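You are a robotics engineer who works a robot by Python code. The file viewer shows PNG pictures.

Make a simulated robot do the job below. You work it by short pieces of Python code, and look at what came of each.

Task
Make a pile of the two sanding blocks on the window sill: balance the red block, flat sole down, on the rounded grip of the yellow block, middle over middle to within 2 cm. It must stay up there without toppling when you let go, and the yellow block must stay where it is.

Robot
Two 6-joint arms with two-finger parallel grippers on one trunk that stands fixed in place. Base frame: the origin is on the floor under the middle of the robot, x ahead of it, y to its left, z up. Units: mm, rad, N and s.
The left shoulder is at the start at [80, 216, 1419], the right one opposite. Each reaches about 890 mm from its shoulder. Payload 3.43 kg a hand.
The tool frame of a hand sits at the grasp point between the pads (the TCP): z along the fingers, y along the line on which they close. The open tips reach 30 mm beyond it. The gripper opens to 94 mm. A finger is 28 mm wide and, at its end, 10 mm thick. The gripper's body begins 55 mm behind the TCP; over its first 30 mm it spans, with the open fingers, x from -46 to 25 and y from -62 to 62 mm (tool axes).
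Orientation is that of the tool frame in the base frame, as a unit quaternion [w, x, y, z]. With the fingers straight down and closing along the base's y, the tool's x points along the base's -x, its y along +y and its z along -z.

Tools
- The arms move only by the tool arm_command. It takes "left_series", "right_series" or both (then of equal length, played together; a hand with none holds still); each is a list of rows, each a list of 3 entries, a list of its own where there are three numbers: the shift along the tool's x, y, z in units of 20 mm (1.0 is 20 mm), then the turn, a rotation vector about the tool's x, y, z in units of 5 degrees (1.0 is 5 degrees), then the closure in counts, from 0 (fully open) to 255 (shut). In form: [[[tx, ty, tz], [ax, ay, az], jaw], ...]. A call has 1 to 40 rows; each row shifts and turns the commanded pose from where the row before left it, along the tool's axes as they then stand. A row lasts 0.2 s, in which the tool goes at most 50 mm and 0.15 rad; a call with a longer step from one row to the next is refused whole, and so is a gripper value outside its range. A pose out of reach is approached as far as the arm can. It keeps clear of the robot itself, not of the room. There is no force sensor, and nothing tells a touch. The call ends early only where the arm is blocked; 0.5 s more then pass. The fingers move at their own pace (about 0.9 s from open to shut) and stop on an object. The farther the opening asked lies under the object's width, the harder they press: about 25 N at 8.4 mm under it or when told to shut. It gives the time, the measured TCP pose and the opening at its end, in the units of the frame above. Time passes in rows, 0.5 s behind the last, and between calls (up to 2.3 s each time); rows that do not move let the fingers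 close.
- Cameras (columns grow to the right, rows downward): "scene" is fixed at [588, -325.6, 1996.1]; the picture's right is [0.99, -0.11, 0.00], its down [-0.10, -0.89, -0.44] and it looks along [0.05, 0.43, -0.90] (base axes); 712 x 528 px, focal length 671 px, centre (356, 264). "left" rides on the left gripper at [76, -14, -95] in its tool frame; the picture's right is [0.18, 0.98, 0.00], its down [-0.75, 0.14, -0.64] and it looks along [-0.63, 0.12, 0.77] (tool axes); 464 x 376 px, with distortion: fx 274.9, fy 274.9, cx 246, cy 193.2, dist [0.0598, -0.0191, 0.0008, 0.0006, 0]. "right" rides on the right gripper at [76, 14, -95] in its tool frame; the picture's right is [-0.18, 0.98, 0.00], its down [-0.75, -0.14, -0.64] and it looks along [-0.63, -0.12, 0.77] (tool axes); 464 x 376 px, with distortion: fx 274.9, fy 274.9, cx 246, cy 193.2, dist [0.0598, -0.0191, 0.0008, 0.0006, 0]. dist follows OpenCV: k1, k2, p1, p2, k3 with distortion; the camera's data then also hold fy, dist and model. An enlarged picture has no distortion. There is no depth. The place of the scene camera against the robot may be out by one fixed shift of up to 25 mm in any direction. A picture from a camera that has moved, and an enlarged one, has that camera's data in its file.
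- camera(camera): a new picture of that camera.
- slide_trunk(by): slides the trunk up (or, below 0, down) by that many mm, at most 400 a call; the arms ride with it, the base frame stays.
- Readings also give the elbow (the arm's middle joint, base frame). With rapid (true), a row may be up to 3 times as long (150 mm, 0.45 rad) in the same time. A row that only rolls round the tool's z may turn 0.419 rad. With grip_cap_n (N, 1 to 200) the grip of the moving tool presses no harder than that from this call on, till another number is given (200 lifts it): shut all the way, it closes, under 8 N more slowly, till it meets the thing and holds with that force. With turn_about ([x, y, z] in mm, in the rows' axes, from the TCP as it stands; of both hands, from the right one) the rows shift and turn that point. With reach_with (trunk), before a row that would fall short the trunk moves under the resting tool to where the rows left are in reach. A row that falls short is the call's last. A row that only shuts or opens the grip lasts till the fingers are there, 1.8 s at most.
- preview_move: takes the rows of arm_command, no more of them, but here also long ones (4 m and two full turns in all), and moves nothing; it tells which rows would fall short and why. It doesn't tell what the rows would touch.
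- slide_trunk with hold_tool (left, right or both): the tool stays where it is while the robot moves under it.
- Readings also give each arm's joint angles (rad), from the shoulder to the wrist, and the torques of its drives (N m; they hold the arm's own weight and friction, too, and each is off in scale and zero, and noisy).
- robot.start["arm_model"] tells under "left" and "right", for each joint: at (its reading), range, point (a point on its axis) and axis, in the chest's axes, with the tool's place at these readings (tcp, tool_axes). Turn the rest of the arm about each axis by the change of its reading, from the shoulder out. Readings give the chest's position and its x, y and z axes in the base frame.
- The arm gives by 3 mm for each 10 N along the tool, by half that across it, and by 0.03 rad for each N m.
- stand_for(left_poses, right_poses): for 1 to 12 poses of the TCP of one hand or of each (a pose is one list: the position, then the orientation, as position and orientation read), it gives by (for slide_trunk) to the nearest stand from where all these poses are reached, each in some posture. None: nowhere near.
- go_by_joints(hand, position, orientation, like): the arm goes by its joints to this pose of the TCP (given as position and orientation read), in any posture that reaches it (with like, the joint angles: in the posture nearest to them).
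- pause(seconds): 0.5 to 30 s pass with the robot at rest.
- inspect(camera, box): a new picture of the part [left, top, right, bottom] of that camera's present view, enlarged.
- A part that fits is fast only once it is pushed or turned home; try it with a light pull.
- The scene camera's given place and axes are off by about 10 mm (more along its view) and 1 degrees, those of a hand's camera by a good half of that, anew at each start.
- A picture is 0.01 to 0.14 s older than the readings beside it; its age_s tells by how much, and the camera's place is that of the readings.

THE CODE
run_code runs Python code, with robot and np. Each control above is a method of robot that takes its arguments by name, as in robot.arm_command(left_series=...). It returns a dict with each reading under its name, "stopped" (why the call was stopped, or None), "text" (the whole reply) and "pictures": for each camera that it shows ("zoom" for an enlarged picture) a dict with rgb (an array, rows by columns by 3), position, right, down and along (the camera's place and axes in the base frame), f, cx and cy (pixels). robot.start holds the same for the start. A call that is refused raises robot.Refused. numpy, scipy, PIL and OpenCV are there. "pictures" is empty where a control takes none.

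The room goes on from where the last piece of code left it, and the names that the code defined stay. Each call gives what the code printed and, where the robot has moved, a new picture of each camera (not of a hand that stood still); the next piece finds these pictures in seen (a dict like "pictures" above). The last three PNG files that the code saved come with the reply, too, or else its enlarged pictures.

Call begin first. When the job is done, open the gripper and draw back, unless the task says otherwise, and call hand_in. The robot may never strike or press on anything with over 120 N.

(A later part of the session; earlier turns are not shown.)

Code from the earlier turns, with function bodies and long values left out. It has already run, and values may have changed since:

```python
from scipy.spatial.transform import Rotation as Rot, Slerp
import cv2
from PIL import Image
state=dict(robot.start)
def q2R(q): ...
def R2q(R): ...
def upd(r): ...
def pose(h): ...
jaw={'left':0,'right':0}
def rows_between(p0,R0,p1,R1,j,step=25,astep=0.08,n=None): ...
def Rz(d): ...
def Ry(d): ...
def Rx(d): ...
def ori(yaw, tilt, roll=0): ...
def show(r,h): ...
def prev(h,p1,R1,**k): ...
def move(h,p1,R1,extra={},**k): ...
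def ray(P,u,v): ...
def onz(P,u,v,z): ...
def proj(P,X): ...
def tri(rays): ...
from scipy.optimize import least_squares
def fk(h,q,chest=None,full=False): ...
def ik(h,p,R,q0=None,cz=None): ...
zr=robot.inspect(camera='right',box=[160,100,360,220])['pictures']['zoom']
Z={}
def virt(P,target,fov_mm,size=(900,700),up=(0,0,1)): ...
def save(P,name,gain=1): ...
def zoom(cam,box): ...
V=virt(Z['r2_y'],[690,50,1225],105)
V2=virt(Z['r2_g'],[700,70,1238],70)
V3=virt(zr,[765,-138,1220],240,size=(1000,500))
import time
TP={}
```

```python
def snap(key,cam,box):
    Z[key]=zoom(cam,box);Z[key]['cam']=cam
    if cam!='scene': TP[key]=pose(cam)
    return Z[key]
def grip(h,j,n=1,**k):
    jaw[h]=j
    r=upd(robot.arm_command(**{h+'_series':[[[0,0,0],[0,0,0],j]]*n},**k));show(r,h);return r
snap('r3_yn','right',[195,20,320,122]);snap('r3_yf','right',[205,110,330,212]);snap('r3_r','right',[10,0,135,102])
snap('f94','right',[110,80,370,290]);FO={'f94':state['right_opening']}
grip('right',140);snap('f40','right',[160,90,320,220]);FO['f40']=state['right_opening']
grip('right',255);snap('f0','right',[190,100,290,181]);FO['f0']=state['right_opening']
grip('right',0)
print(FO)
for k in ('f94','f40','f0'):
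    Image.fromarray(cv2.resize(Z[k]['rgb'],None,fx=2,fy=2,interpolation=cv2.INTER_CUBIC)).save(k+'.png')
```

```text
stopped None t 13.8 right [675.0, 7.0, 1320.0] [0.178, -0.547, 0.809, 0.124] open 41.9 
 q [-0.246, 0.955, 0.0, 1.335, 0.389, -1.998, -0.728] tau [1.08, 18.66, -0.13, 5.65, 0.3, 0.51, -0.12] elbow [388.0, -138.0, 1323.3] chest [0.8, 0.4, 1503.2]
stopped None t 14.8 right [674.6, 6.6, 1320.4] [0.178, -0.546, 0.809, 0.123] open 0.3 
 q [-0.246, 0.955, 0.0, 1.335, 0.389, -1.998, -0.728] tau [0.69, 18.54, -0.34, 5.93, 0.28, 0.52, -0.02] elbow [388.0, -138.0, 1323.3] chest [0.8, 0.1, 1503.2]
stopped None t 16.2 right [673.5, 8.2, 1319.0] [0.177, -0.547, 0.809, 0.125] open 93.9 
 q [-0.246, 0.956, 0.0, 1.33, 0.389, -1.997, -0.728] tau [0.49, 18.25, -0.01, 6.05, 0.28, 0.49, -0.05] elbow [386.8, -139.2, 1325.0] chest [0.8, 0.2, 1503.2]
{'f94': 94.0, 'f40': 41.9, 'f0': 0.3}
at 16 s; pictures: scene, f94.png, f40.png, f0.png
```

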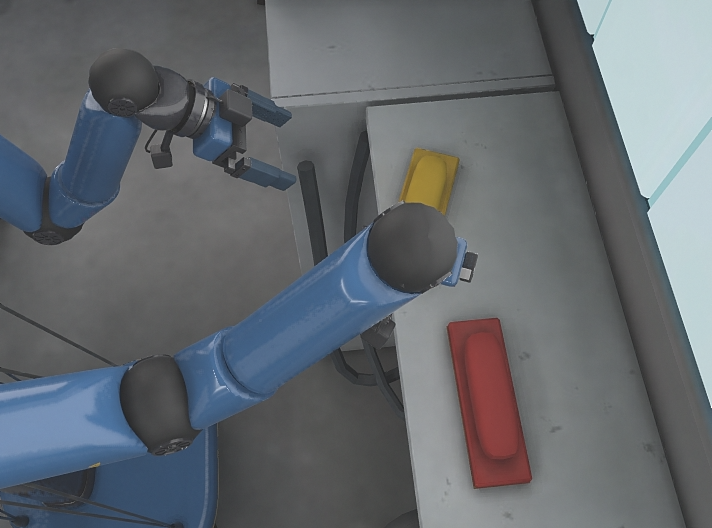

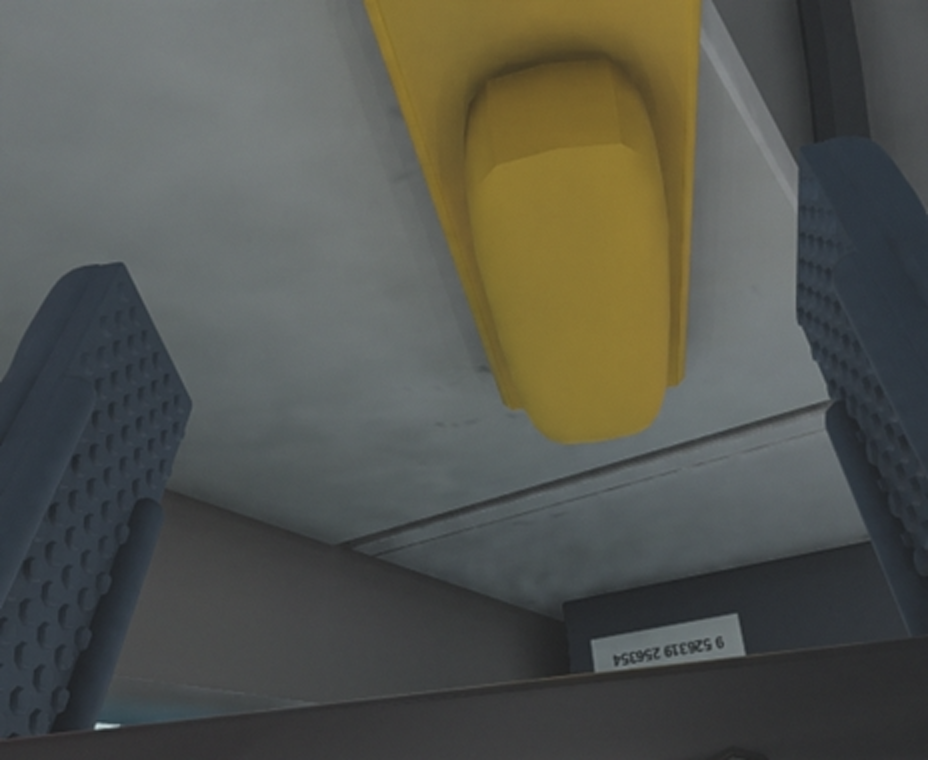

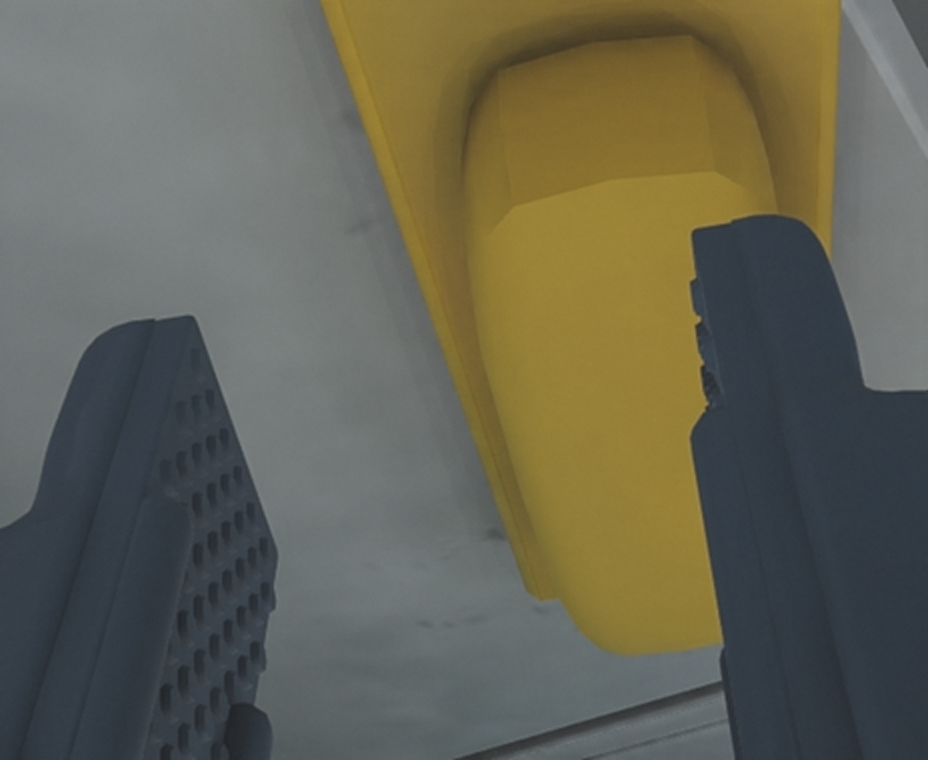

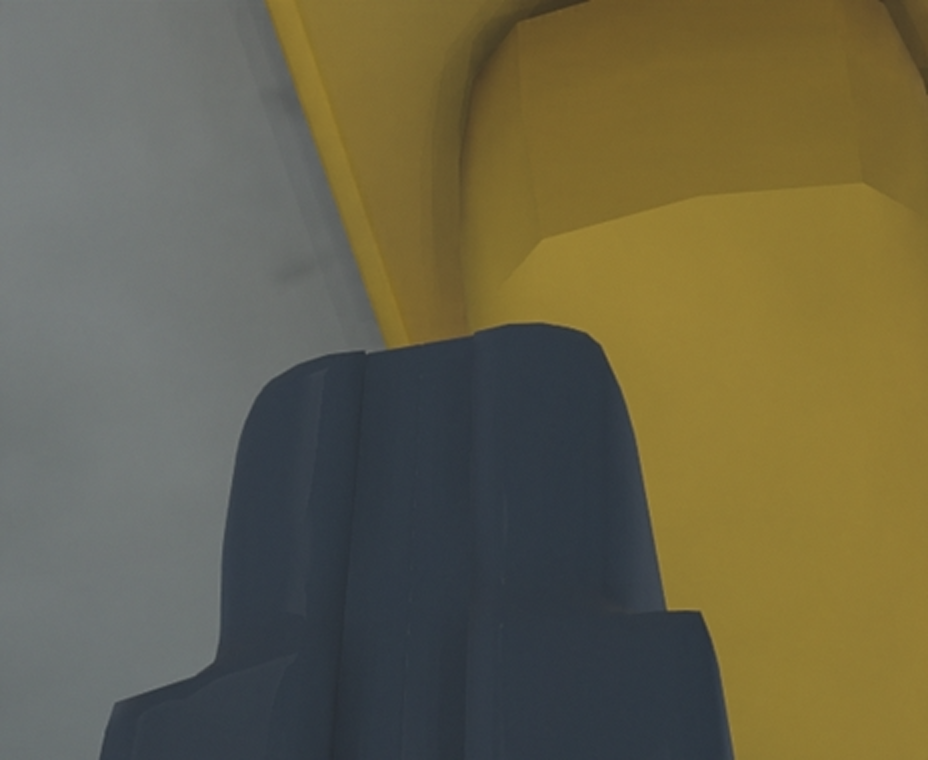

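```python
def camtool(key):
    P=Z[key];p,R=TP[key]
    return R.T@(np.array(P['position'])-p),R.T@np.stack([P['right'],P['down'],P['along']],1)
for k in ('r1','r2_y','r3_yn','f94','f40','f0'):
    c,M=camtool(k);print(k,c,M.T.ravel())
def toolray(key,u,v):
    o,d=ray(Z[key],u,v);p,R=TP[key];return R.T@(o-p),R.T@d
FF=[('f94',122,263,-1),('f94',802,147,1),('f40',192,316,-1),('f40',693,230,1),('f0',420,343,0)]
for k,u,v,s in FF+[('f94',192,403,-1),('f94',798,320,1),('f40',278,555,-1)]:
    o,d=toolray(k,(u+.5)/2-.5,(v+.5)/2-.5)
    print(k,s,o+d*(30-o[2])/d[2])
print(prev('right',[715,-185,1320],ori(80,28)))
print(ik('right',np.array([715,-185,1320]),ori(80,28)))
print(ik('right',np.array([640,-100,1330]),ori(20,25)))
```

```text
r1 [ 74.529  15.518 -94.956] [-0.186  0.982  0.003 -0.753 -0.141 -0.642 -0.631 -0.122  0.766]
r2_y [ 76.37   14.983 -93.574] [-0.184  0.983 -0.002 -0.753 -0.142 -0.642 -0.631 -0.117  0.767]
r3_yn [ 76.51   15.33  -94.928] [-0.183  0.983  0.    -0.755 -0.141 -0.641 -0.63  -0.118  0.768]
f94 [ 76.51   15.33  -94.928] [-0.183  0.983  0.    -0.755 -0.141 -0.641 -0.63  -0.118  0.768]
f40 [ 76.392  15.275 -94.873] [-0.184  0.983 -0.    -0.755 -0.141 -0.641 -0.63  -0.118  0.768]
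f0 [ 75.254  14.732 -93.931] [-0.184  0.983 -0.    -0.754 -0.141 -0.642 -0.631 -0.118  0.767]
f94 -1 [ 11.222 -50.796  30.   ]
f94 1 [11.471 46.377 30.   ]
f40 -1 [ 11.263 -24.489  30.   ]
f40 1 [11.401 19.895 30.   ]
f0 0 [10.669 -2.81  30.   ]
f94 -1 [-15.717 -50.523  30.   ]
f94 1 [-17.096  46.269  30.   ]
f40 -1 [-16.079 -24.283  30.   ]
right hand would fall short: row 2, 4, 5, 6, 8 (row 2: joint 5 at its end (1 is at the shoulder); short by 13.0 mm and 0.017 rad; no clear posture reaches the last pose from here; it does with the tool turned by [-0.035, -0.227, -0.122] rad about the base axes; with reach_with the robot looks for a place from which the rows are in reach)
(array([ 0.105,  1.066,  0.   ,  1.061,  0.559, -2.007, -1.226]), 8.1)
(array([-0.175,  0.724,  0.   ,  1.811,  0.09 , -2.007, -0.112]), 24.4)
at 16 s; pictures: scene
```

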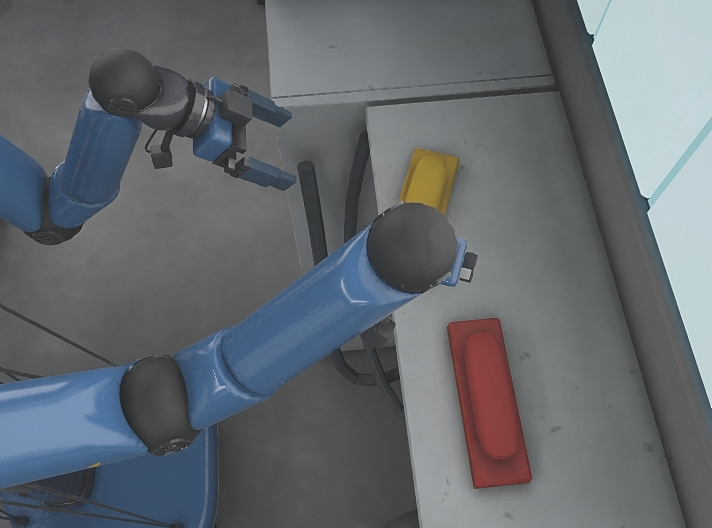

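```python
CT=[]
def boxfor(cam,P,pts,m=8):
    uv=proj(P,np.array(pts,float));l,t=uv.min(0)-m;r_,b=uv.max(0)+m
    H,W=P['rgb'].shape[:2]
    return [max(0,l),max(0,t),min(W,r_),min(H,b)]
def blockpts(c,yaw,part=None,z0=1192):
    a=np.array([np.cos(np.radians(yaw)),np.sin(np.radians(yaw)),0]);b=np.array([-a[1],a[0],0]);c=np.array([c[0],c[1],z0])
    rng={None:(-1,1),'n':(-1,-.4),'f':(.4,1)}[part]
    return [c+a*103*s+b*34*t+[0,0,z] for s in rng for t in(-1,1) for z in(0,18)]+[c+a*np.clip(103*s,-75,75)+b*20*t+[0,0,52] for s in rng for t in(-1,1)]
YC,YY=(724,125),68;RC,RY=(765,-138),89
def views(tag,cam,which):
    P=robot.camera(camera=cam)['pictures'][cam]
    for w in which:
        c,yw={'y':(YC,YY),'r':(RC,RY)}[w[0]]
        bx=boxfor(cam,P,blockpts(c,yw,w[1:] or None))
        if bx[2]-bx[0]>20 and bx[3]-bx[1]>20: snap(tag+'_'+w,cam,bx)
for p,o in (([724,120,1310],ori(68,27)),([640,100,1310],ori(5,42)),([660,-140,1310],ori(0,42)),([730,-215,1300],ori(75,35))):
    print(ik('right',np.array(p),o))
r=move('right',[724,120,1310],ori(68,27));views('r4','right',['yf'])
print(prev('right',[650,60,1310],ori(15,42)))
```

```text
(array([-0.389,  1.192,  0.   ,  0.775,  0.332, -1.623, -0.723]), 0.0)
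(array([-0.623,  0.741,  0.   ,  1.626, -0.351, -1.7  ,  0.368]), 0.0)
(array([-0.169,  0.598,  0.   ,  1.926, -0.116, -1.797,  0.1  ]), 0.0)
(array([ 0.181,  1.04 ,  0.   ,  1.018,  0.654, -1.92 , -1.215]), 0.0)
stopped None t 17.9 right [726.7, 117.5, 1310.5] [0.193, -0.545, 0.805, 0.131] open 93.9 
 q [-0.386, 1.206, 0.0, 0.75, 0.332, -1.614, -0.731] tau [0.59, 20.41, -0.06, 5.9, 0.42, 0.61, -0.1] elbow [404.0, -83.8, 1410.4] chest [0.6, -0.2, 1503.2]
every row is in reach
at 18 s; pictures: scene, right, 043_zoom.png
```

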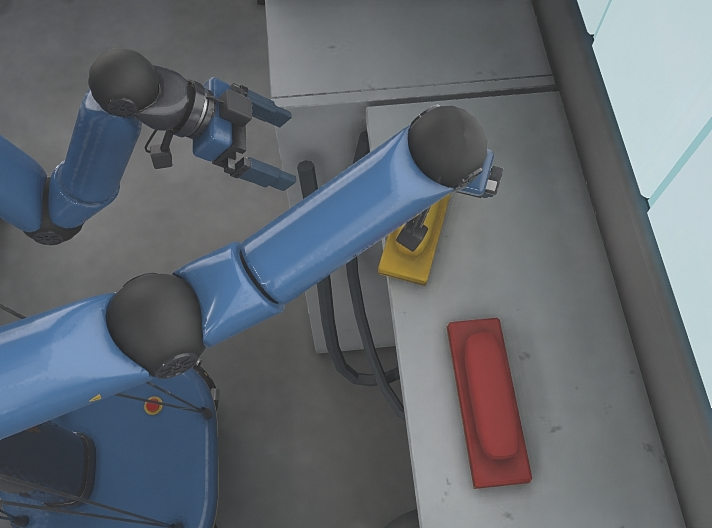

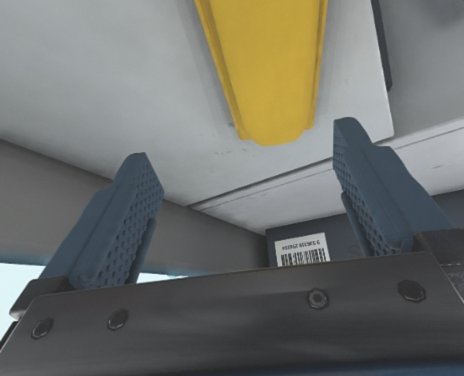

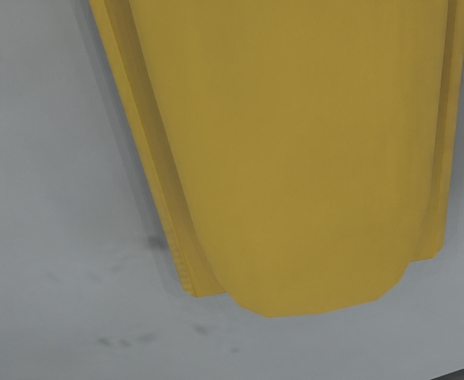

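```python
snap('r4_y','right',[170,0,360,155])
r=move('right',[640,80,1315],ori(5,42));views('r5','right',['y','yn','yf'])
r=move('right',[660,-140,1315],ori(0,42));views('r6','right',['r','rn','rf'])
print(prev('right',[730,-225,1305],ori(75,37)))
r=move('right',[730,-225,1305],ori(75,37));views('r7','right',['r','rn','rf','y'])
def sheet(keys,name,cols=3):
    ims=[cv2.resize(Z[k]['rgb'],(464,380)) for k in keys]
    for i,k in enumerate(keys): cv2.putText(ims[i],k,(5,20),0,.6,(0,255,0),1)
    while len(ims)%cols: ims.append(np.zeros_like(ims[0]))
    Image.fromarray(np.vstack([np.hstack(ims[i:i+cols]) for i in range(0,len(ims),cols)])).save(name)
sheet([k for k in Z if k[:2] in('r4','r5','r6','r7')],'a.png')
```

```text
stopped None t 21.3 right [638.9, 80.7, 1314.7] [0.359, -0.039, 0.932, 0.016] open 93.9 
 q [-0.593, 0.724, 0.0, 1.679, -0.339, -1.726, 0.34] tau [0.55, 15.89, 0.12, 5.76, -0.46, 1.01, 0.0] elbow [302.5, -65.0, 1254.8] chest [-0.2, -0.6, 1504.0]
stopped None t 23.7 right [658.7, -140.3, 1315.5] [0.359, -0.001, 0.933, 0.0] open 93.9 
 q [-0.169, 0.606, 0.0, 1.934, -0.117, -1.808, 0.098] tau [0.31, 14.84, 0.06, 5.06, -0.27, 0.98, -0.05] elbow [313.2, -178.8, 1229.0] chest [0.2, -1.0, 1504.0]
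every row is in reach
stopped None t 27.5 right [730.0, -224.0, 1305.7] [0.252, -0.577, 0.753, 0.193] open 93.9 
 q [0.202, 1.047, 0.0, 1.009, 0.693, -1.916, -1.22] tau [0.85, 19.35, 0.0, 6.38, 0.6, 0.45, -0.03] elbow [405.0, -282.0, 1356.0] chest [0.5, 0.5, 1503.1]
at 27 s; pictures: scene, right, a.png
```

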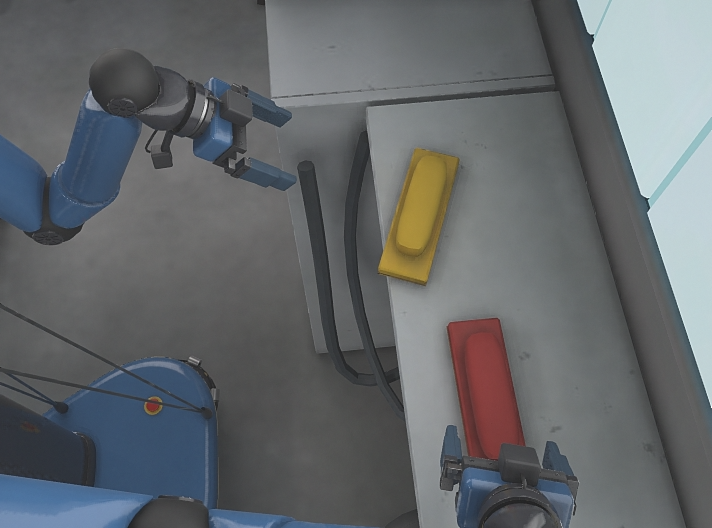

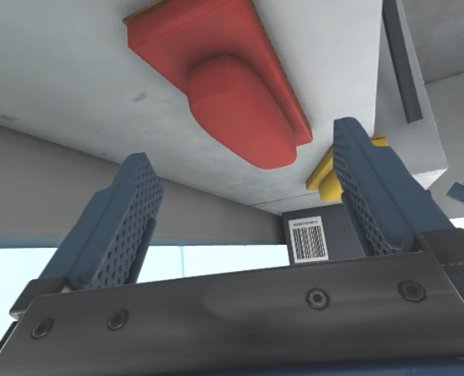

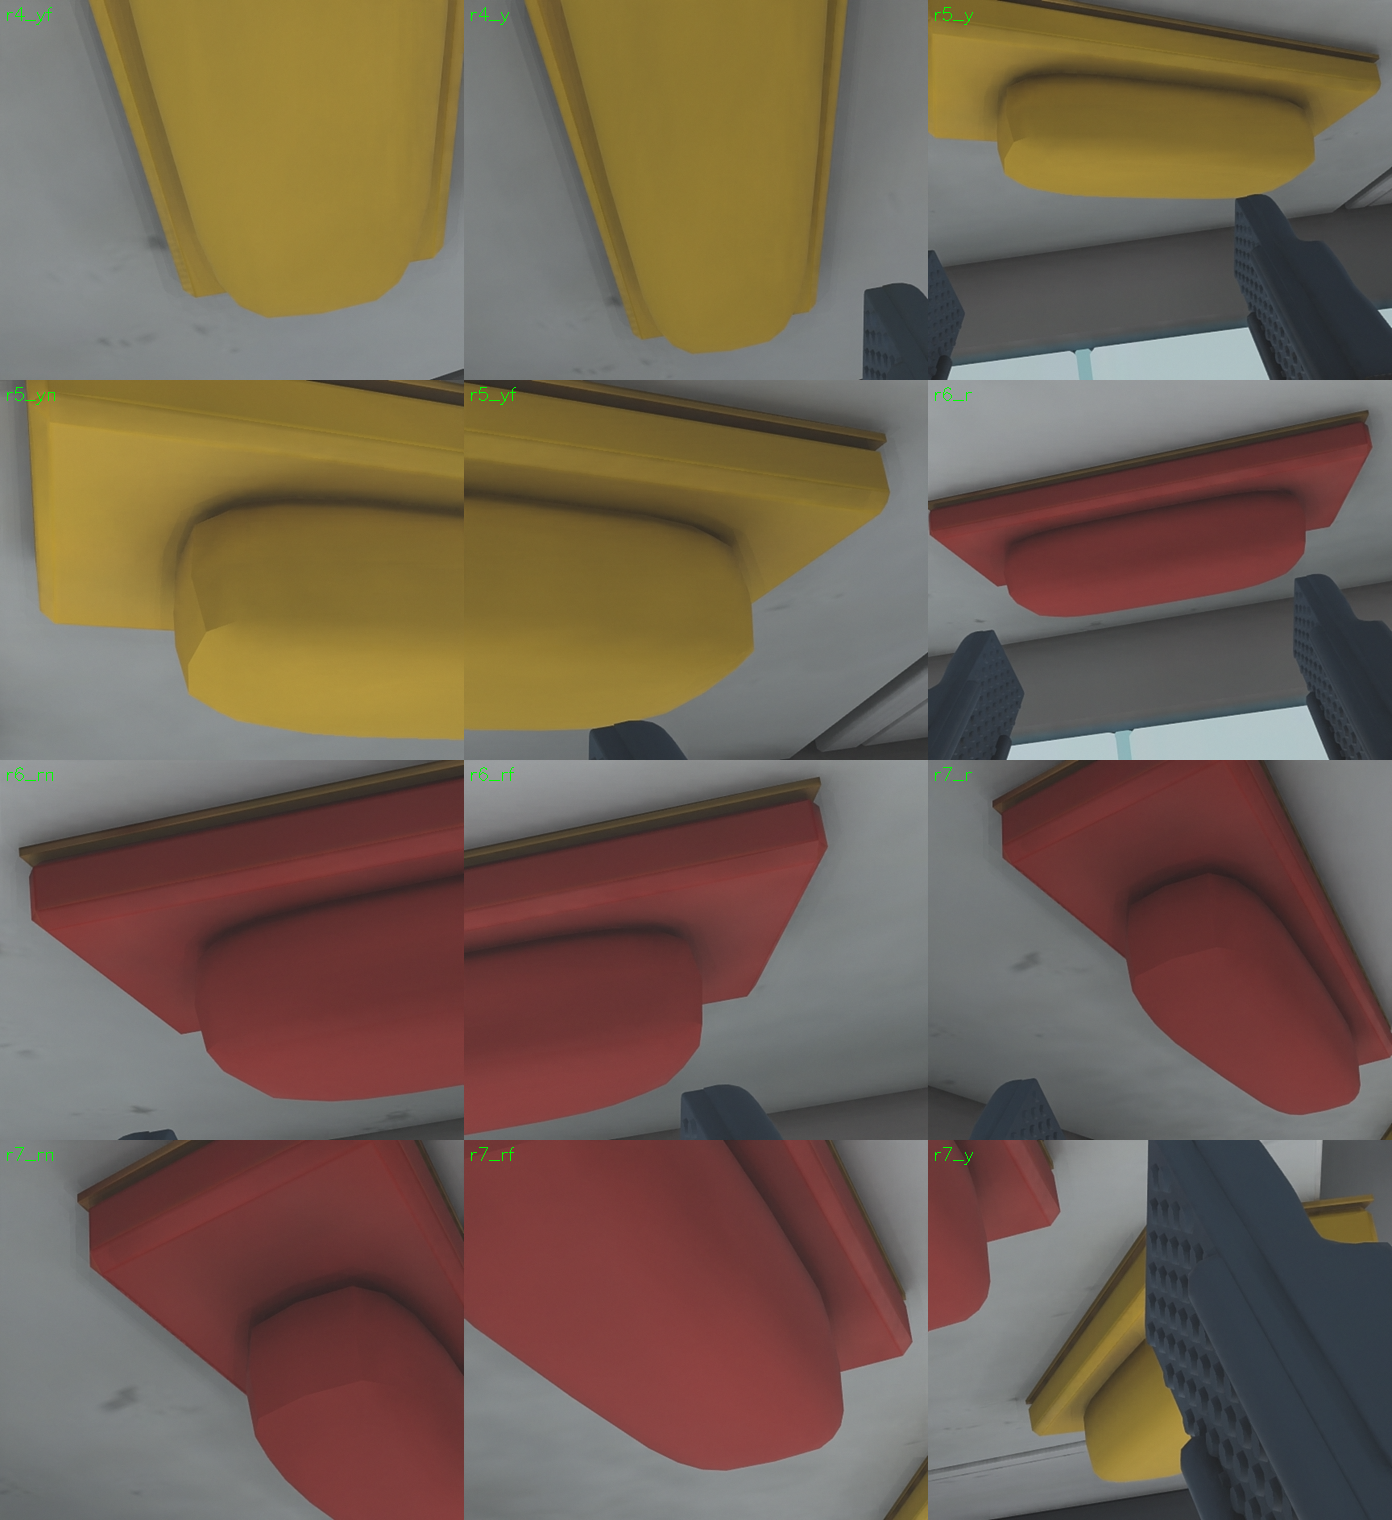

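```python
from scipy.spatial import ConvexHull
from scipy import ndimage as ndi
for k in Z:
    if 'cam' not in Z[k]: Z[k]['cam']={'s':'scene','l':'left','r':'right'}[k[0]]
TP['l1']=(np.array([510.2,215.0,1271.3]),q2R([0.398,0.0,0.917,0.001]))
def contour_pts(P,col,nmax=150):
    im=cv2.GaussianBlur(P['rgb'].astype(np.float32),(0,0),0.8)
    R_,G_,B_=im[...,0],im[...,1],im[...,2]
    sat=(R_-B_)/(R_+B_+10)
    fg=sat>0.14
    gr=(G_-B_)/np.maximum(R_-B_,1)
    isred=fg&(gr<0.3); isyel=fg&(gr>0.6)
    finger=((B_-R_)/(R_+B_+10)>0.12)
    finger=ndi.binary_opening(finger,iterations=2)
    lab,n=ndi.label(ndi.binary_closing(np.pad(fg,4,mode='edge'),iterations=3)[4:-4,4:-4])
    pts=[]
    for i in range(1,n+1):
        m=lab==i
        if m.sum()<400: continue
        fr=(isred&m).sum()/m.sum()
        if col=='r' and fr<0.15: continue
        if col=='y' and fr>0.85: continue
        if col=='y' and 0.15<fr and not (ndi.binary_opening(isyel&m&(R_>90),iterations=4).sum()>200): continue
        m=ndi.binary_fill_holes(m)
        cs,_=cv2.findContours(m.astype(np.uint8),cv2.RETR_EXTERNAL,cv2.CHAIN_APPROX_NONE)
        c=max(cs,key=len)[:,0,:].astype(float)
        H,W=m.shape
        sm=cv2.GaussianBlur(m.astype(np.float32),(0,0),2);gy,gx=np.gradient(sm)
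        df=ndi.distance_transform_edt(~finger) if finger.any() else np.full(m.shape,99.)
        chroma=R_-B_
        for u,v in c[::2]:
            ui,vi=int(u),int(v)
            if ui<6 or vi<6 or ui>W-7 or vi>H-7 or df[vi,ui]<8: continue
            nrm=-np.array([gx[vi,ui],gy[vi,ui]]);l=np.linalg.norm(nrm)
            if l<1e-3: continue
            nrm/=l; t=np.arange(-4,4.01,.25)
            pr=np.stack([ndi.map_coordinates(im[...,ch],[v+t*nrm[1],u+t*nrm[0]],order=1,mode='nearest') for ch in range(3)],1)
            g=np.linalg.norm(np.gradient(pr,axis=0),axis=1)*np.exp(-(t-.5)**2/18)
            j=np.argmax(g); w=np.clip(g-g[j]*.6,0,None)*(abs(t-t[j])<1.6)
            if w.sum()<=0: continue
            tt=(w*t).sum()/w.sum()
            pts.append([u+tt*nrm[0],v+tt*nrm[1]])
    pts=np.array(pts)
    if len(pts)>nmax: pts=pts[np.linspace(0,len(pts)-1,nmax).astype(int)]
    return pts
def sp(x,e): return np.sign(x)*np.abs(np.round(x,9))**e
def parts(s):
    L,W,ts,hb,ch,ga,gb,gc,gz,gx,e1,e2=s
    sg=np.array([[a,b,c] for a in(-1,1) for b in(-1,1) for c in(-1,1)],float)
    sole=sg*[L/2,W/2,ts/2]+[0,0,ts/2]
    h=np.array([L/2,W/2,(hb-ts)/2])
    base=np.vstack([sg*(h-ch*(1-np.eye(3)[i])) for i in range(3)])+[0,0,(hb+ts)/2]
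    la,lo=np.meshgrid(np.radians(np.arange(-45,91,15)),np.radians(np.arange(0,360,15)))
    la=la.ravel();lo=lo.ravel()
    g=np.stack([ga*sp(np.cos(la),e1)*sp(np.cos(lo),e2)+gx,gb*sp(np.cos(la),e1)*sp(np.sin(lo),e2),gz+gc*sp(np.sin(la),e1)],1)
    return sole,base,g
def sdist(P,pts,plist):
    out=np.full(len(pts),1e9)
    o=np.array(P['position']);al=np.array(P['along'])
    for X in plist:
        dep=(X-o)@al
        if dep.min()<8:
            hh=ConvexHull(X);ed=np.vstack([hh.simplices[:,[0,1]],hh.simplices[:,[1,2]],hh.simplices[:,[0,2]]])
            ed=ed[(dep[ed[:,0]]-8)*(dep[ed[:,1]]-8)<0]
            t=((8-dep[ed[:,0]])/(dep[ed[:,1]]-dep[ed[:,0]]))[:,None]
            X=np.vstack([X[dep>=8],X[ed[:,0]]*(1-t)+X[ed[:,1]]*t])
            if len(X)<3: continue
        eq=ConvexHull(proj(P,X)).equations
        out=np.minimum(out,(pts@eq[:,:2].T+eq[:,2]).max(1))
    return out
def corr(P,c):
    M=np.stack([P['right'],P['down'],P['along']],1)
    U,_,Vt=np.linalg.svd(M);M=U@Vt
    Q=dict(P);Q['position']=np.array(P['position'])+M@c[:3]
    M2=M@Rot.from_rotvec(np.radians(c[3:6])).as_matrix()
    Q['right'],Q['down'],Q['along']=M2.T
    return Q
def placed(s,p,R): return [X@R.T+p for X in parts(s)]
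obs=[]
for k,cols in dict(s_yn='y',s_yf='y',s_rn='r',s_rf='r',r1='r',r2_y='y',r2_g='y',r2_r='r',r3_yn='y',r3_yf='y',r3_r='r',r4_y='y',r4_yf='y',r5_y='y',r5_yn='y',r5_yf='y',r6_r='r',r6_rn='r',r6_rf='r',r7_r='r',r7_rn='r',r7_rf='r',r7_y='y',l1='y').items():
    for c in cols:
        pts=contour_pts(Z[k],c,100)
        if len(pts)>10: obs.append((k,c,pts))
print([(k,len(p)) for k,c,p in obs])
mount={}
ks=[k for k in TP if Z[k]['cam']=='right']
mount['right']=(np.mean([camtool(k)[0] for k in ks],0),Rot.from_matrix([camtool(k)[1] for k in ks]).mean().as_matrix())
print(mount['right'])
def unpack(x): return dict(s={'y':x[0:12],'r':x[12:24]},y=x[24:27],r=x[27:30],z=x[30],cam={'right':x[31:37],'scene':x[37:43],'left':x[43:49]},ft=x[49:51])
def res(x,detail=False):
    U=unpack(x);out=[]
    pl={c:placed(U['s'][c],np.array([U[c][0],U[c][1],U['z']]),Rz(U[c][2])) for c in 'yr'}
    for k,c,pts in obs:
        P=corr(Z[k],U['cam'][Z[k]['cam']])
        sc=np.linalg.norm(P['position']-pl[c][2].mean(0))/P['f']
        d=sdist(P,pts,pl[c])*sc;out.append(d)
        if detail: print(k,c,'mean %.2f rms %.2f'%(d.mean(),np.sqrt((d**2).mean())))
    c0,M0=mount['right']
    for k,u,v,sg in FF:
        P=dict(Z[k]);P['position']=c0;P['right'],P['down'],P['along']=M0.T;P=corr(P,U['cam']['right'])
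        X=[U['ft'][0],sg*(FO[k]/2+U['ft'][1]),30]
        d=(proj(P,X)[0]-[(u+.5)/2-.5,(v+.5)/2-.5])*140/P['f'];out.append(d*3)
        if detail: print(k,d)
    for c in U['cam'].values(): out.append(c/[8,8,8,1,1,1]*.3)
    out.append((x[0:12]-x[12:24])*0.3)
    return np.concatenate(out)
s0=[205,67,2,16,2.5,72,21,20,31,0,.4,.4]
x0=np.r_[s0,s0,724,125,68,765,-138,89,1194,np.zeros(18),11,1]
t0=time.time()
sol=least_squares(res,x0,loss='soft_l1',f_scale=0.5,diff_step=None,x_scale='jac',max_nfev=40)
print(time.time()-t0);U=unpack(sol.x);print(U);_=res(sol.x,True)
```

```text
[('s_yn', 100), ('s_yf', 100), ('s_rn', 100), ('s_rf', 100), ('r1', 100), ('r2_y', 100), ('r2_g', 100), ('r2_r', 100), ('r3_yn', 100), ('r3_yf', 100), ('r3_r', 100), ('r4_y', 100), ('r4_yf', 100), ('r5_y', 100), ('r5_yn', 100), ('r5_yf', 100), ('r6_r', 100), ('r6_rn', 100), ('r6_rf', 100), ('r7_r', 100), ('r7_rn', 100), ('r7_rf', 100), ('r7_y', 100), ('l1', 100)]
(array([ 75.968,  14.964, -94.459]), array([[-0.184, -0.754, -0.631],
       [ 0.983, -0.141, -0.119],
       [ 0.001, -0.642,  0.767]]))
code15:47: RuntimeWarning: divide by zero encountered in power
  def sp(x,e): return np.sign(x)*np.abs(np.round(x,9))**e
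code15:56: RuntimeWarning: invalid value encountered in multiply
  g=np.stack([ga*sp(np.cos(la),e1)*sp(np.cos(lo),e2)+gx,gb*sp(np.cos(la),e1)*sp(np.sin(lo),e2),gz+gc*sp(np.sin(la),e1)],1)
code15:47: RuntimeWarning: invalid value encountered in multiply
  def sp(x,e): return np.sign(x)*np.abs(np.round(x,9))**e
code15:79: RuntimeWarning: invalid value encountered in matmul
  def placed(s,p,R): return [X@R.T+p for X in parts(s)]
code15:62: RuntimeWarning: invalid value encountered in matmul
  dep=(X-o)@al
code2:50: RuntimeWarning: invalid value encountered in matmul
  c=np.stack([X@np.array(P['right']),X@np.array(P['down']),X@np.array(P['along'])],1)
Traceback (most recent call last):
  File "code15", line 111, in <module>
    sol=least_squares(res,x0,loss='soft_l1',f_scale=0.5,diff_step=None,x_scale='jac',max_nfev=40)
  File "code15", line 97, in res
    d=sdist(P,pts,pl[c])*sc;out.append(d)
      ~~~~~^^^^^^^^^^^^^
  File "code15", line 69, in sdist
    eq=ConvexHull(proj(P,X)).equations
       ~~~~~~~~~~^^^^^^^^^^^
ValueError: Points cannot contain NaN
at 27 s; pictures: none, as the robot has not moved
```

```python
sw=[15,8,1.5,6,2,12,6,8,8,8,.25,.25]
wd=np.r_[sw,sw,30,30,10,30,30,10,25,[15,15,15,3,3,3],[40,40,40,4,4,4],[15,15,15,3,3,3],8,4]
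t0=time.time()
sol=least_squares(res,x0,bounds=(x0-wd,x0+wd),x_scale=wd,loss='soft_l1',f_scale=1.0,max_nfev=35)
print(time.time()-t0,sol.cost,sol.status);U=unpack(sol.x);print(U);_=res(sol.x,True)
```

```text
23.39314913749695 606.9626036498871 2
{'s': {'y': array([199.676,  65.641,   1.524,  18.601,   3.427,  74.146,  22.637,  15.615,  36.532,  -0.201,   0.566,   0.489]), 'r': array([200.205,  66.05 ,   1.082,  17.539,   3.239,  75.148,  22.916,  18.589,  33.84 ,  -0.039,   0.6  ,   0.515])}, 'y': array([705.236, 122.409,  67.702]), 'r': array([ 749.253, -139.875,   90.057]), 'z': np.float64(1200.084995137129), 'cam': {'right': array([ 1.529, -3.716, -0.412, -0.371,  0.166,  0.058]), 'scene': array([-17.605, -10.88 , -12.293,  -0.818,  -0.115,  -0.317]), 'left': array([ 3.259, -0.876,  6.193,  0.04 , -1.121, -0.777])}, 'ft': array([13.646,  0.815])}
s_yn y mean 0.01 rms 0.22
s_yf y mean 0.04 rms 0.19
s_rn r mean 0.05 rms 0.12
s_rf r mean 0.00 rms 0.09
r1 r mean 0.12 rms 0.92
r2_y y mean 0.19 rms 0.71
r2_g y mean -0.31 rms 0.43
r2_r r mean -1.16 rms 2.65
r3_yn y mean 0.18 rms 0.49
r3_yf y mean 0.02 rms 0.73
r3_r r mean -0.07 rms 0.20
r4_y y mean 0.07 rms 0.28
r4_yf y mean 0.11 rms 0.19
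r5_y y mean -0.12 rms 0.53
r5_yn y mean 0.12 rms 0.41
r5_yf y mean -0.17 rms 1.03
r6_r r mean 0.08 rms 0.43
r6_rn r mean -0.27 rms 1.09
r6_rf r mean 0.04 rms 0.73
r7_r r mean -0.09 rms 0.24
r7_rn r mean 0.02 rms 0.21
r7_rf r mean -0.03 rms 0.26
r7_y y mean -2.58 rms 6.58
l1 y mean -0.18 rms 1.72
f94 [ 0.023 -0.19 ]
f94 [ 0.138 -0.015]
f40 [ 0.228 -0.119]
f40 [0.112 0.036]
f0 [0.284 0.11 ]
at 27 s; pictures: none, as the robot has not moved
```

```python
obs=[o for o in obs if o[0]!='r7_y']
sol=least_squares(res,sol.x,bounds=(x0-wd,x0+wd),x_scale=wd,loss='cauchy',f_scale=0.4,max_nfev=40)
U=unpack(sol.x);print(sol.cost,U);_=res(sol.x,True)
def overlay(P,plists,pts=None,sc=1):
    im=np.ascontiguousarray(P['rgb'].copy())
    for pl,colr in plists:
        for X in pl:
            if ((X-P['position'])@P['along']).min()<5: continue
            uv=proj(P,X);h=ConvexHull(uv)
            cv2.polylines(im,[np.clip(uv[h.vertices]*16,-1e7,1e7).astype(np.int32)],True,colr,1,cv2.LINE_AA,4)
    if pts is not None:
        for u,v in pts: cv2.circle(im,(int(u*16),int(v*16)),16,(0,0,255),-1,cv2.LINE_AA,4)
    return im
PL={c:placed(U['s'][c],np.array([U[c][0],U[c][1],U['z']]),Rz(U[c][2])) for c in 'yr'}
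def cz(k): return corr(Z[k],U['cam'][Z[k]['cam']])
def grid(ims,name,cols=3):
    ims=[cv2.resize(i,(464,380),interpolation=cv2.INTER_AREA) for i in ims]
    while len(ims)%cols: ims.append(np.zeros_like(ims[0]))
    Image.fromarray(np.vstack([np.hstack(ims[i:i+cols]) for i in range(0,len(ims),cols)])).save(name)
grid([overlay(cz(k),[(PL[c],(0,255,0))],pts) for k,c,pts in obs if k in('s_yn','r1','r2_y','r2_r','r3_yn','r3_yf','r5_yf','r6_rn','l1')],'a.png')
```

```text
97.74458621329298 {'s': {'y': array([199.23 ,  65.594,   1.967,  18.664,   2.957,  74.438,  22.705,  19.678,  32.651,   0.12 ,   0.478,   0.502]), 'r': array([199.623,  65.842,   1.995,  17.964,   2.879,  74.951,  23.115,  18.912,  34.239,   0.105,   0.609,   0.522])}, 'y': array([705.496, 121.966,  67.791]), 'r': array([ 749.288, -140.175,   90.059]), 'z': np.float64(1198.7661779411594), 'cam': {'right': array([ 2.036, -4.834, -0.635, -0.467, -0.018, -0.076]), 'scene': array([-17.35 ,  -8.009, -10.328,  -0.687,  -0.105,  -0.332]), 'left': array([ 1.442, -3.639,  5.485, -0.232, -0.799, -0.836])}, 'ft': array([14.717,  0.745])}
s_yn y mean 0.00 rms 0.15
s_yf y mean 0.03 rms 0.14
s_rn r mean 0.01 rms 0.10
s_rf r mean -0.02 rms 0.12
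r1 r mean -0.06 rms 1.29
r2_y y mean -0.03 rms 0.29
r2_g y mean -0.23 rms 0.29
r2_r r mean -1.52 rms 2.86
r3_yn y mean 0.18 rms 0.78
r3_yf y mean 0.11 rms 0.74
r3_r r mean -0.04 rms 0.16
r4_y y mean 0.07 rms 0.13
r4_yf y mean 0.09 rms 0.16
r5_y y mean -0.18 rms 0.52
r5_yn y mean 0.14 rms 0.26
r5_yf y mean -0.24 rms 1.03
r6_r r mean -0.06 rms 0.37
r6_rn r mean -0.34 rms 1.14
r6_rf r mean -0.11 rms 0.76
r7_r r mean -0.15 rms 0.34
r7_rn r mean -0.00 rms 0.20
r7_rf r mean -0.14 rms 0.41
l1 y mean -0.24 rms 1.73
f94 [-0.223 -0.295]
f94 [0.065 0.021]
f40 [ 0.017 -0.187]
f40 [-0.101  0.046]
f0 [0.06  0.083]
at 27 s; pictures: a.png
```

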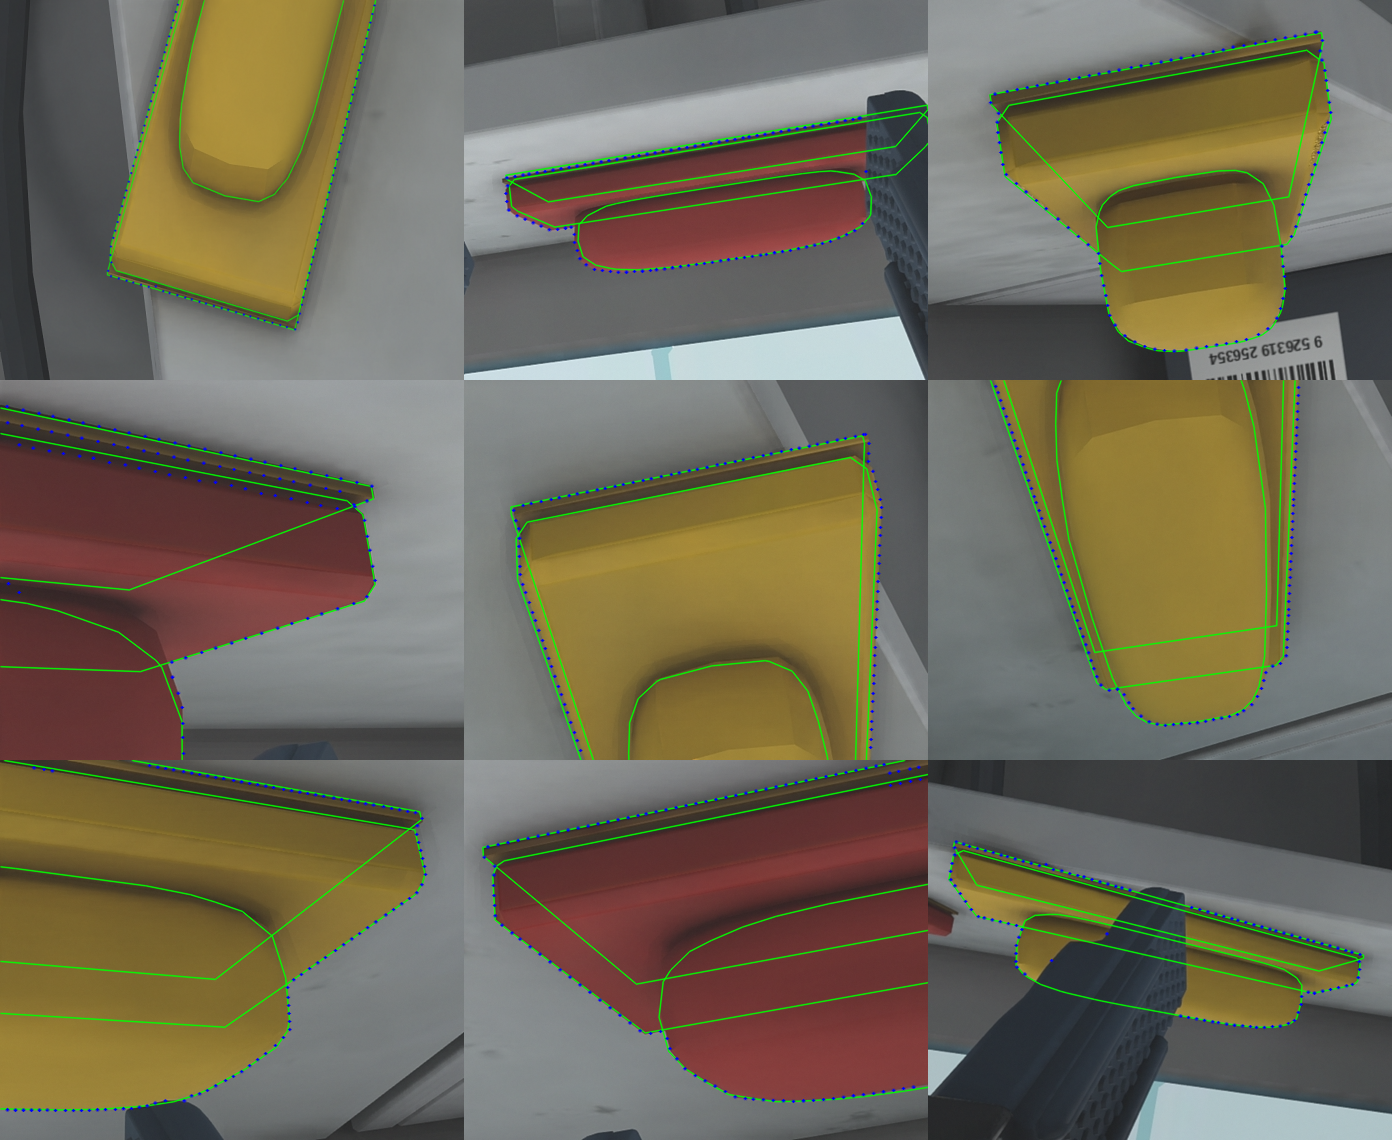

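```python
def tp(h='right',P=None):
    if P is None: P=robot.camera(camera=h)['pictures'][h]
    c0,M0=mount[h];M=np.stack([P['right'],P['down'],P['along']],1)
    Uu,_,Vt=np.linalg.svd(M@M0.T);R=Uu@Vt
    return np.array(P['position'])-R@c0,R
def err(p1,R1,h='right'):
    p,R=tp(h);return np.array(p1)-p,np.degrees(Rot.from_matrix(R1@R.T).as_rotvec())
def mv(p1,R1,h='right',extra={},hold=1,quiet=False,**k):
    p0,R0=tp(h);rows=rows_between(p0,R0,np.array(p1,float),R1,jaw[h],**k)+[[[0,0,0],[0,0,0],jaw[h]]]*hold
    r=upd(robot.arm_command(**{h+'_series':rows},**extra))
    if not quiet or r['stopped']: show(r,h)
    e=err(p1,R1,h);print('  err',e[0],e[1]);return r
LEAN=16
def axis(y): return np.array([np.cos(np.radians(y)),np.sin(np.radians(y)),0])
Gp=np.array([U['r'][0],U['r'][1],1235.5])-7*axis(U['r'][2]);GR=ori(U['r'][2],LEAN)
Yp=np.array([U['y'][0],U['y'][1],1235.5+52.4])-7*axis(U['y'][2]);YR=ori(U['y'][2],LEAN)
for p,o in ((Gp,GR),(Gp+[0,0,55],GR),(Gp+[0,0,80],GR),((Gp+Yp)/2+[0,0,55],ori(79,LEAN)),(Yp+[0,0,25],YR),(Yp,YR),(Yp+[0,0,60],YR)):
    print(p,ik('right',p,o,q0=[0,1,0,.7,.3,-1.5,-1.2]))
print(prev('right',Gp+[0,0,58],GR))
r=mv(Gp+[0,0,58],GR,step=15,astep=.06)
```

```text
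[ 749.296 -147.175 1235.5  ] (array([-0.017,  1.195,  0.   ,  0.579,  0.285, -1.762, -1.499]), 0.0)
[ 749.296 -147.175 1290.5  ] (array([-0.017,  1.252,  0.   ,  0.633,  0.292, -1.868, -1.466]), 0.0)
[ 749.296 -147.175 1315.5  ] (array([-0.017,  1.288,  0.   ,  0.634,  0.296, -1.904, -1.455]), 0.0)
[ 726.073  -15.844 1316.7  ] (array([-0.223,  1.194,  0.   ,  0.841,  0.271, -1.909, -1.05 ]), 0.0)
[ 702.85   115.486 1312.9  ] (array([-0.434,  1.244,  0.   ,  0.721,  0.192, -1.755, -0.694]), 0.0)
[ 702.85   115.486 1287.9  ] (array([-0.434,  1.208,  0.   ,  0.718,  0.191, -1.717, -0.702]), 0.0)
[ 702.85   115.486 1347.9  ] (array([-0.434,  1.304,  0.   ,  0.706,  0.194, -1.799, -0.686]), 0.0)
every row is in reach
stopped None t 29.8 right [748.4, -146.9, 1293.5] [-0.098, 0.701, -0.699, -0.101] open 93.9 
 q [-0.017, 1.255, 0.0, 0.639, 0.297, -1.876, -1.463] tau [0.81, 20.58, -0.03, 5.79, 0.38, 0.2, -0.11] elbow [436.6, -213.2, 1424.4] chest [0.2, 0.4, 1503.1]
  err [-0.406 -0.704 -0.024] [-0.182 -0.118 -0.125]
at 30 s; pictures: scene, right
```

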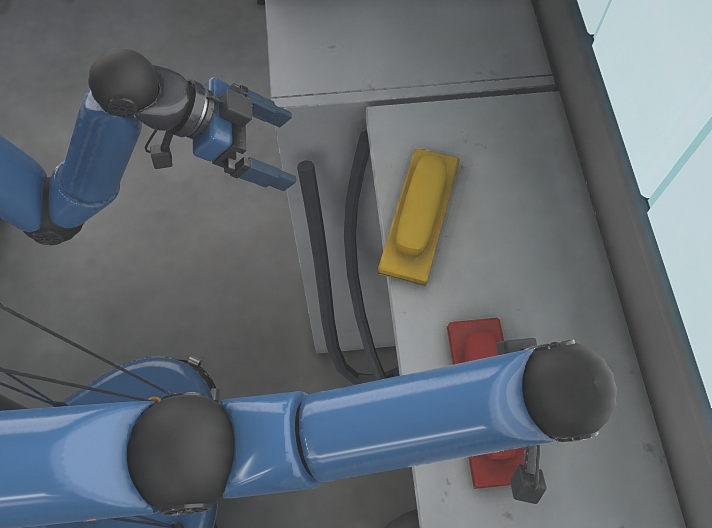

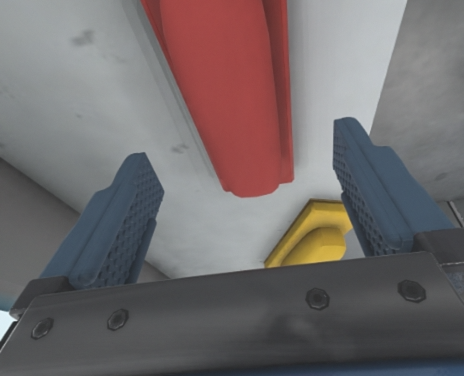

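```python
def fitpose(items,c,p0,R0,free=(0,1,2,3,4,5),prior=None,verbose=True):
    # items: list of (corrected picture, contour pts); returns block pose
    def mk(x):
        d=np.zeros(6);d[list(free)]=x
        return p0+R0@d[:3],R0@Rot.from_rotvec(np.radians(d[3:])).as_matrix(),d
    def f(x):
        p,R,d=mk(x);pl=placed(U['s'][c],p,R)
        o=[sdist(P,pts,pl)*np.linalg.norm(P['position']-p)/P['f'] for P,pts in items]
        return np.concatenate(o+[d/(np.array([10,10,10,5,5,5.]) if prior is None else np.array(prior))*.3])
    s=least_squares(f,np.zeros(len(free)),loss='soft_l1',f_scale=1.,diff_step=None)
    s=least_squares(f,s.x,loss='cauchy',f_scale=.3)
    p,R,d=mk(s.x)
    if verbose: print(c,'delta(block frame)',d,'p',p,'euler zyx',Rot.from_matrix(R).as_euler('ZYX',degrees=True),'med res %.2f'%np.median(abs(s.fun)))
    return p,R
def item(k,c,n=150): return cz(k),contour_pts(Z[k],c,n)
pR=np.array([U['r'][0],U['r'][1],U['z']]);RR=Rz(U['r'][2]);pY=np.array([U['y'][0],U['y'][1],U['z']]);RYm=Rz(U['y'][2])
snap('r8_r','right',[120,0,370,205]);fitpose([item('r8_r','r')],'r',pR,RR,free=(0,1,5))
mount['left']=camtool('l1')
r=mv(Gp+[0,0,10],GR,step=8)
print(prev('left',[530,130,1265],ori(-30,55)))
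r=move('left',[530,130,1265],ori(-30,55))
```

```text
r delta(block frame) [-0.868 -0.424  0.     0.     0.    -0.197] p [ 749.713 -141.042 1198.766] euler zyx [89.862  0.     0.   ] med res 0.10
stopped None t 31.7 right [747.9, -146.9, 1243.6] [-0.095, 0.701, -0.7, -0.098] open 93.9 
 q [-0.019, 1.199, 0.0, 0.599, 0.281, -1.789, -1.491] tau [1.0, 20.38, 0.35, 6.92, 0.27, 0.06, -0.02] elbow [432.5, -209.3, 1405.6] chest [0.3, 0.8, 1503.1]
  err [ 0.435 -0.421  0.151] [ 0.296 -0.308 -0.13 ]
every row is in reach
stopped None t 33.4 left [529.3, 127.2, 1264.8] [0.448, 0.228, 0.856, -0.12] open 94.0 
 q [-0.012, 0.133, 0.0, 2.375, 0.412, -1.606, -0.291] tau [1.08, 9.78, -1.12, 5.75, 0.31, 0.86, 0.0] elbow [164.9, 214.3, 1148.6] chest [0.4, 0.6, 1503.1]
at 33 s; pictures: scene, right, left, 070_zoom.png
```

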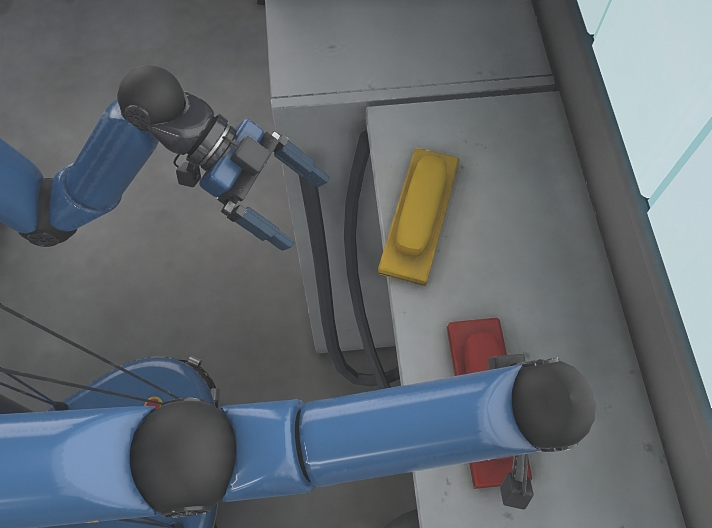

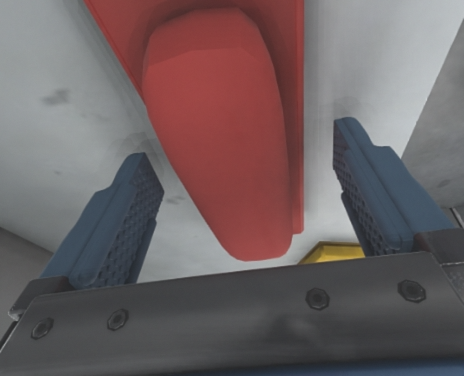

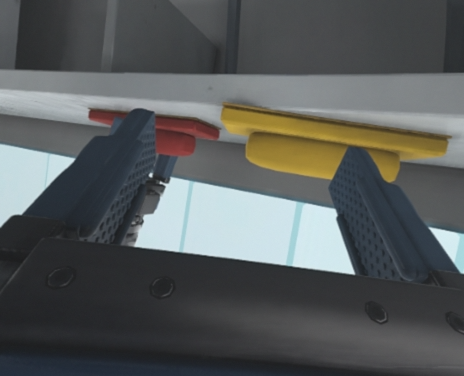

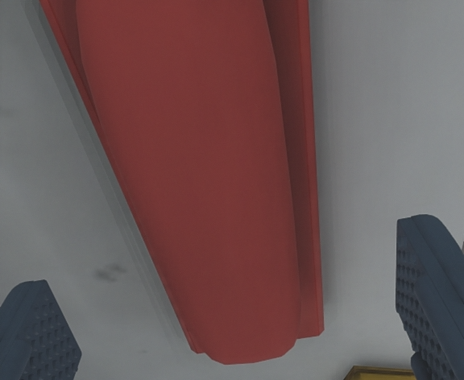

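```python
print(prev('left',[540,130,1290],ori(-30,70)))
r=move('left',[540,130,1290],ori(-30,70))
def look(key,cam,target,half,asp=.8):
    P=corr(robot.camera(camera=cam)['pictures'][cam],U['cam'][cam]);uv=proj(P,np.array(target,float))[0]
    w=half*P['f']/((np.array(target)-P['position'])@P['along']);H,W=P['rgb'].shape[:2]
    snap(key,cam,[max(0,uv[0]-w),max(0,uv[1]-w*asp),min(W,uv[0]+w),min(H,uv[1]+w*asp)])
    return cz(key)
P=look('l2_r','left',[749,-140,1225],100);save(virt(P,[749,-140,1228],190,size=(1000,600)),'a.png',1.4)
P=look('l2_y','left',[705,122,1225],125)
snap('r9_r','right',[60,0,400,278]);fitpose([item('r9_r','r')],'r',pR,RR,free=(0,1,2,5))
```

```text
every row is in reach
stopped None t 34.6 left [540.7, 131.0, 1291.1] [0.553, 0.214, 0.791, -0.151] open 94.0 
 q [0.044, 0.059, 0.0, 2.374, 0.553, -1.316, -0.372] tau [0.6, 8.48, -0.82, 5.86, 0.49, 1.17, -0.11] elbow [137.1, 220.3, 1144.9] chest [0.2, 0.8, 1503.1]
r delta(block frame) [ 1.434  0.568  0.103  0.     0.    -0.064] p [ 748.719 -138.742 1198.869] euler zyx [89.994  0.     0.   ] med res 0.07
at 35 s; pictures: scene, left, a.png
```

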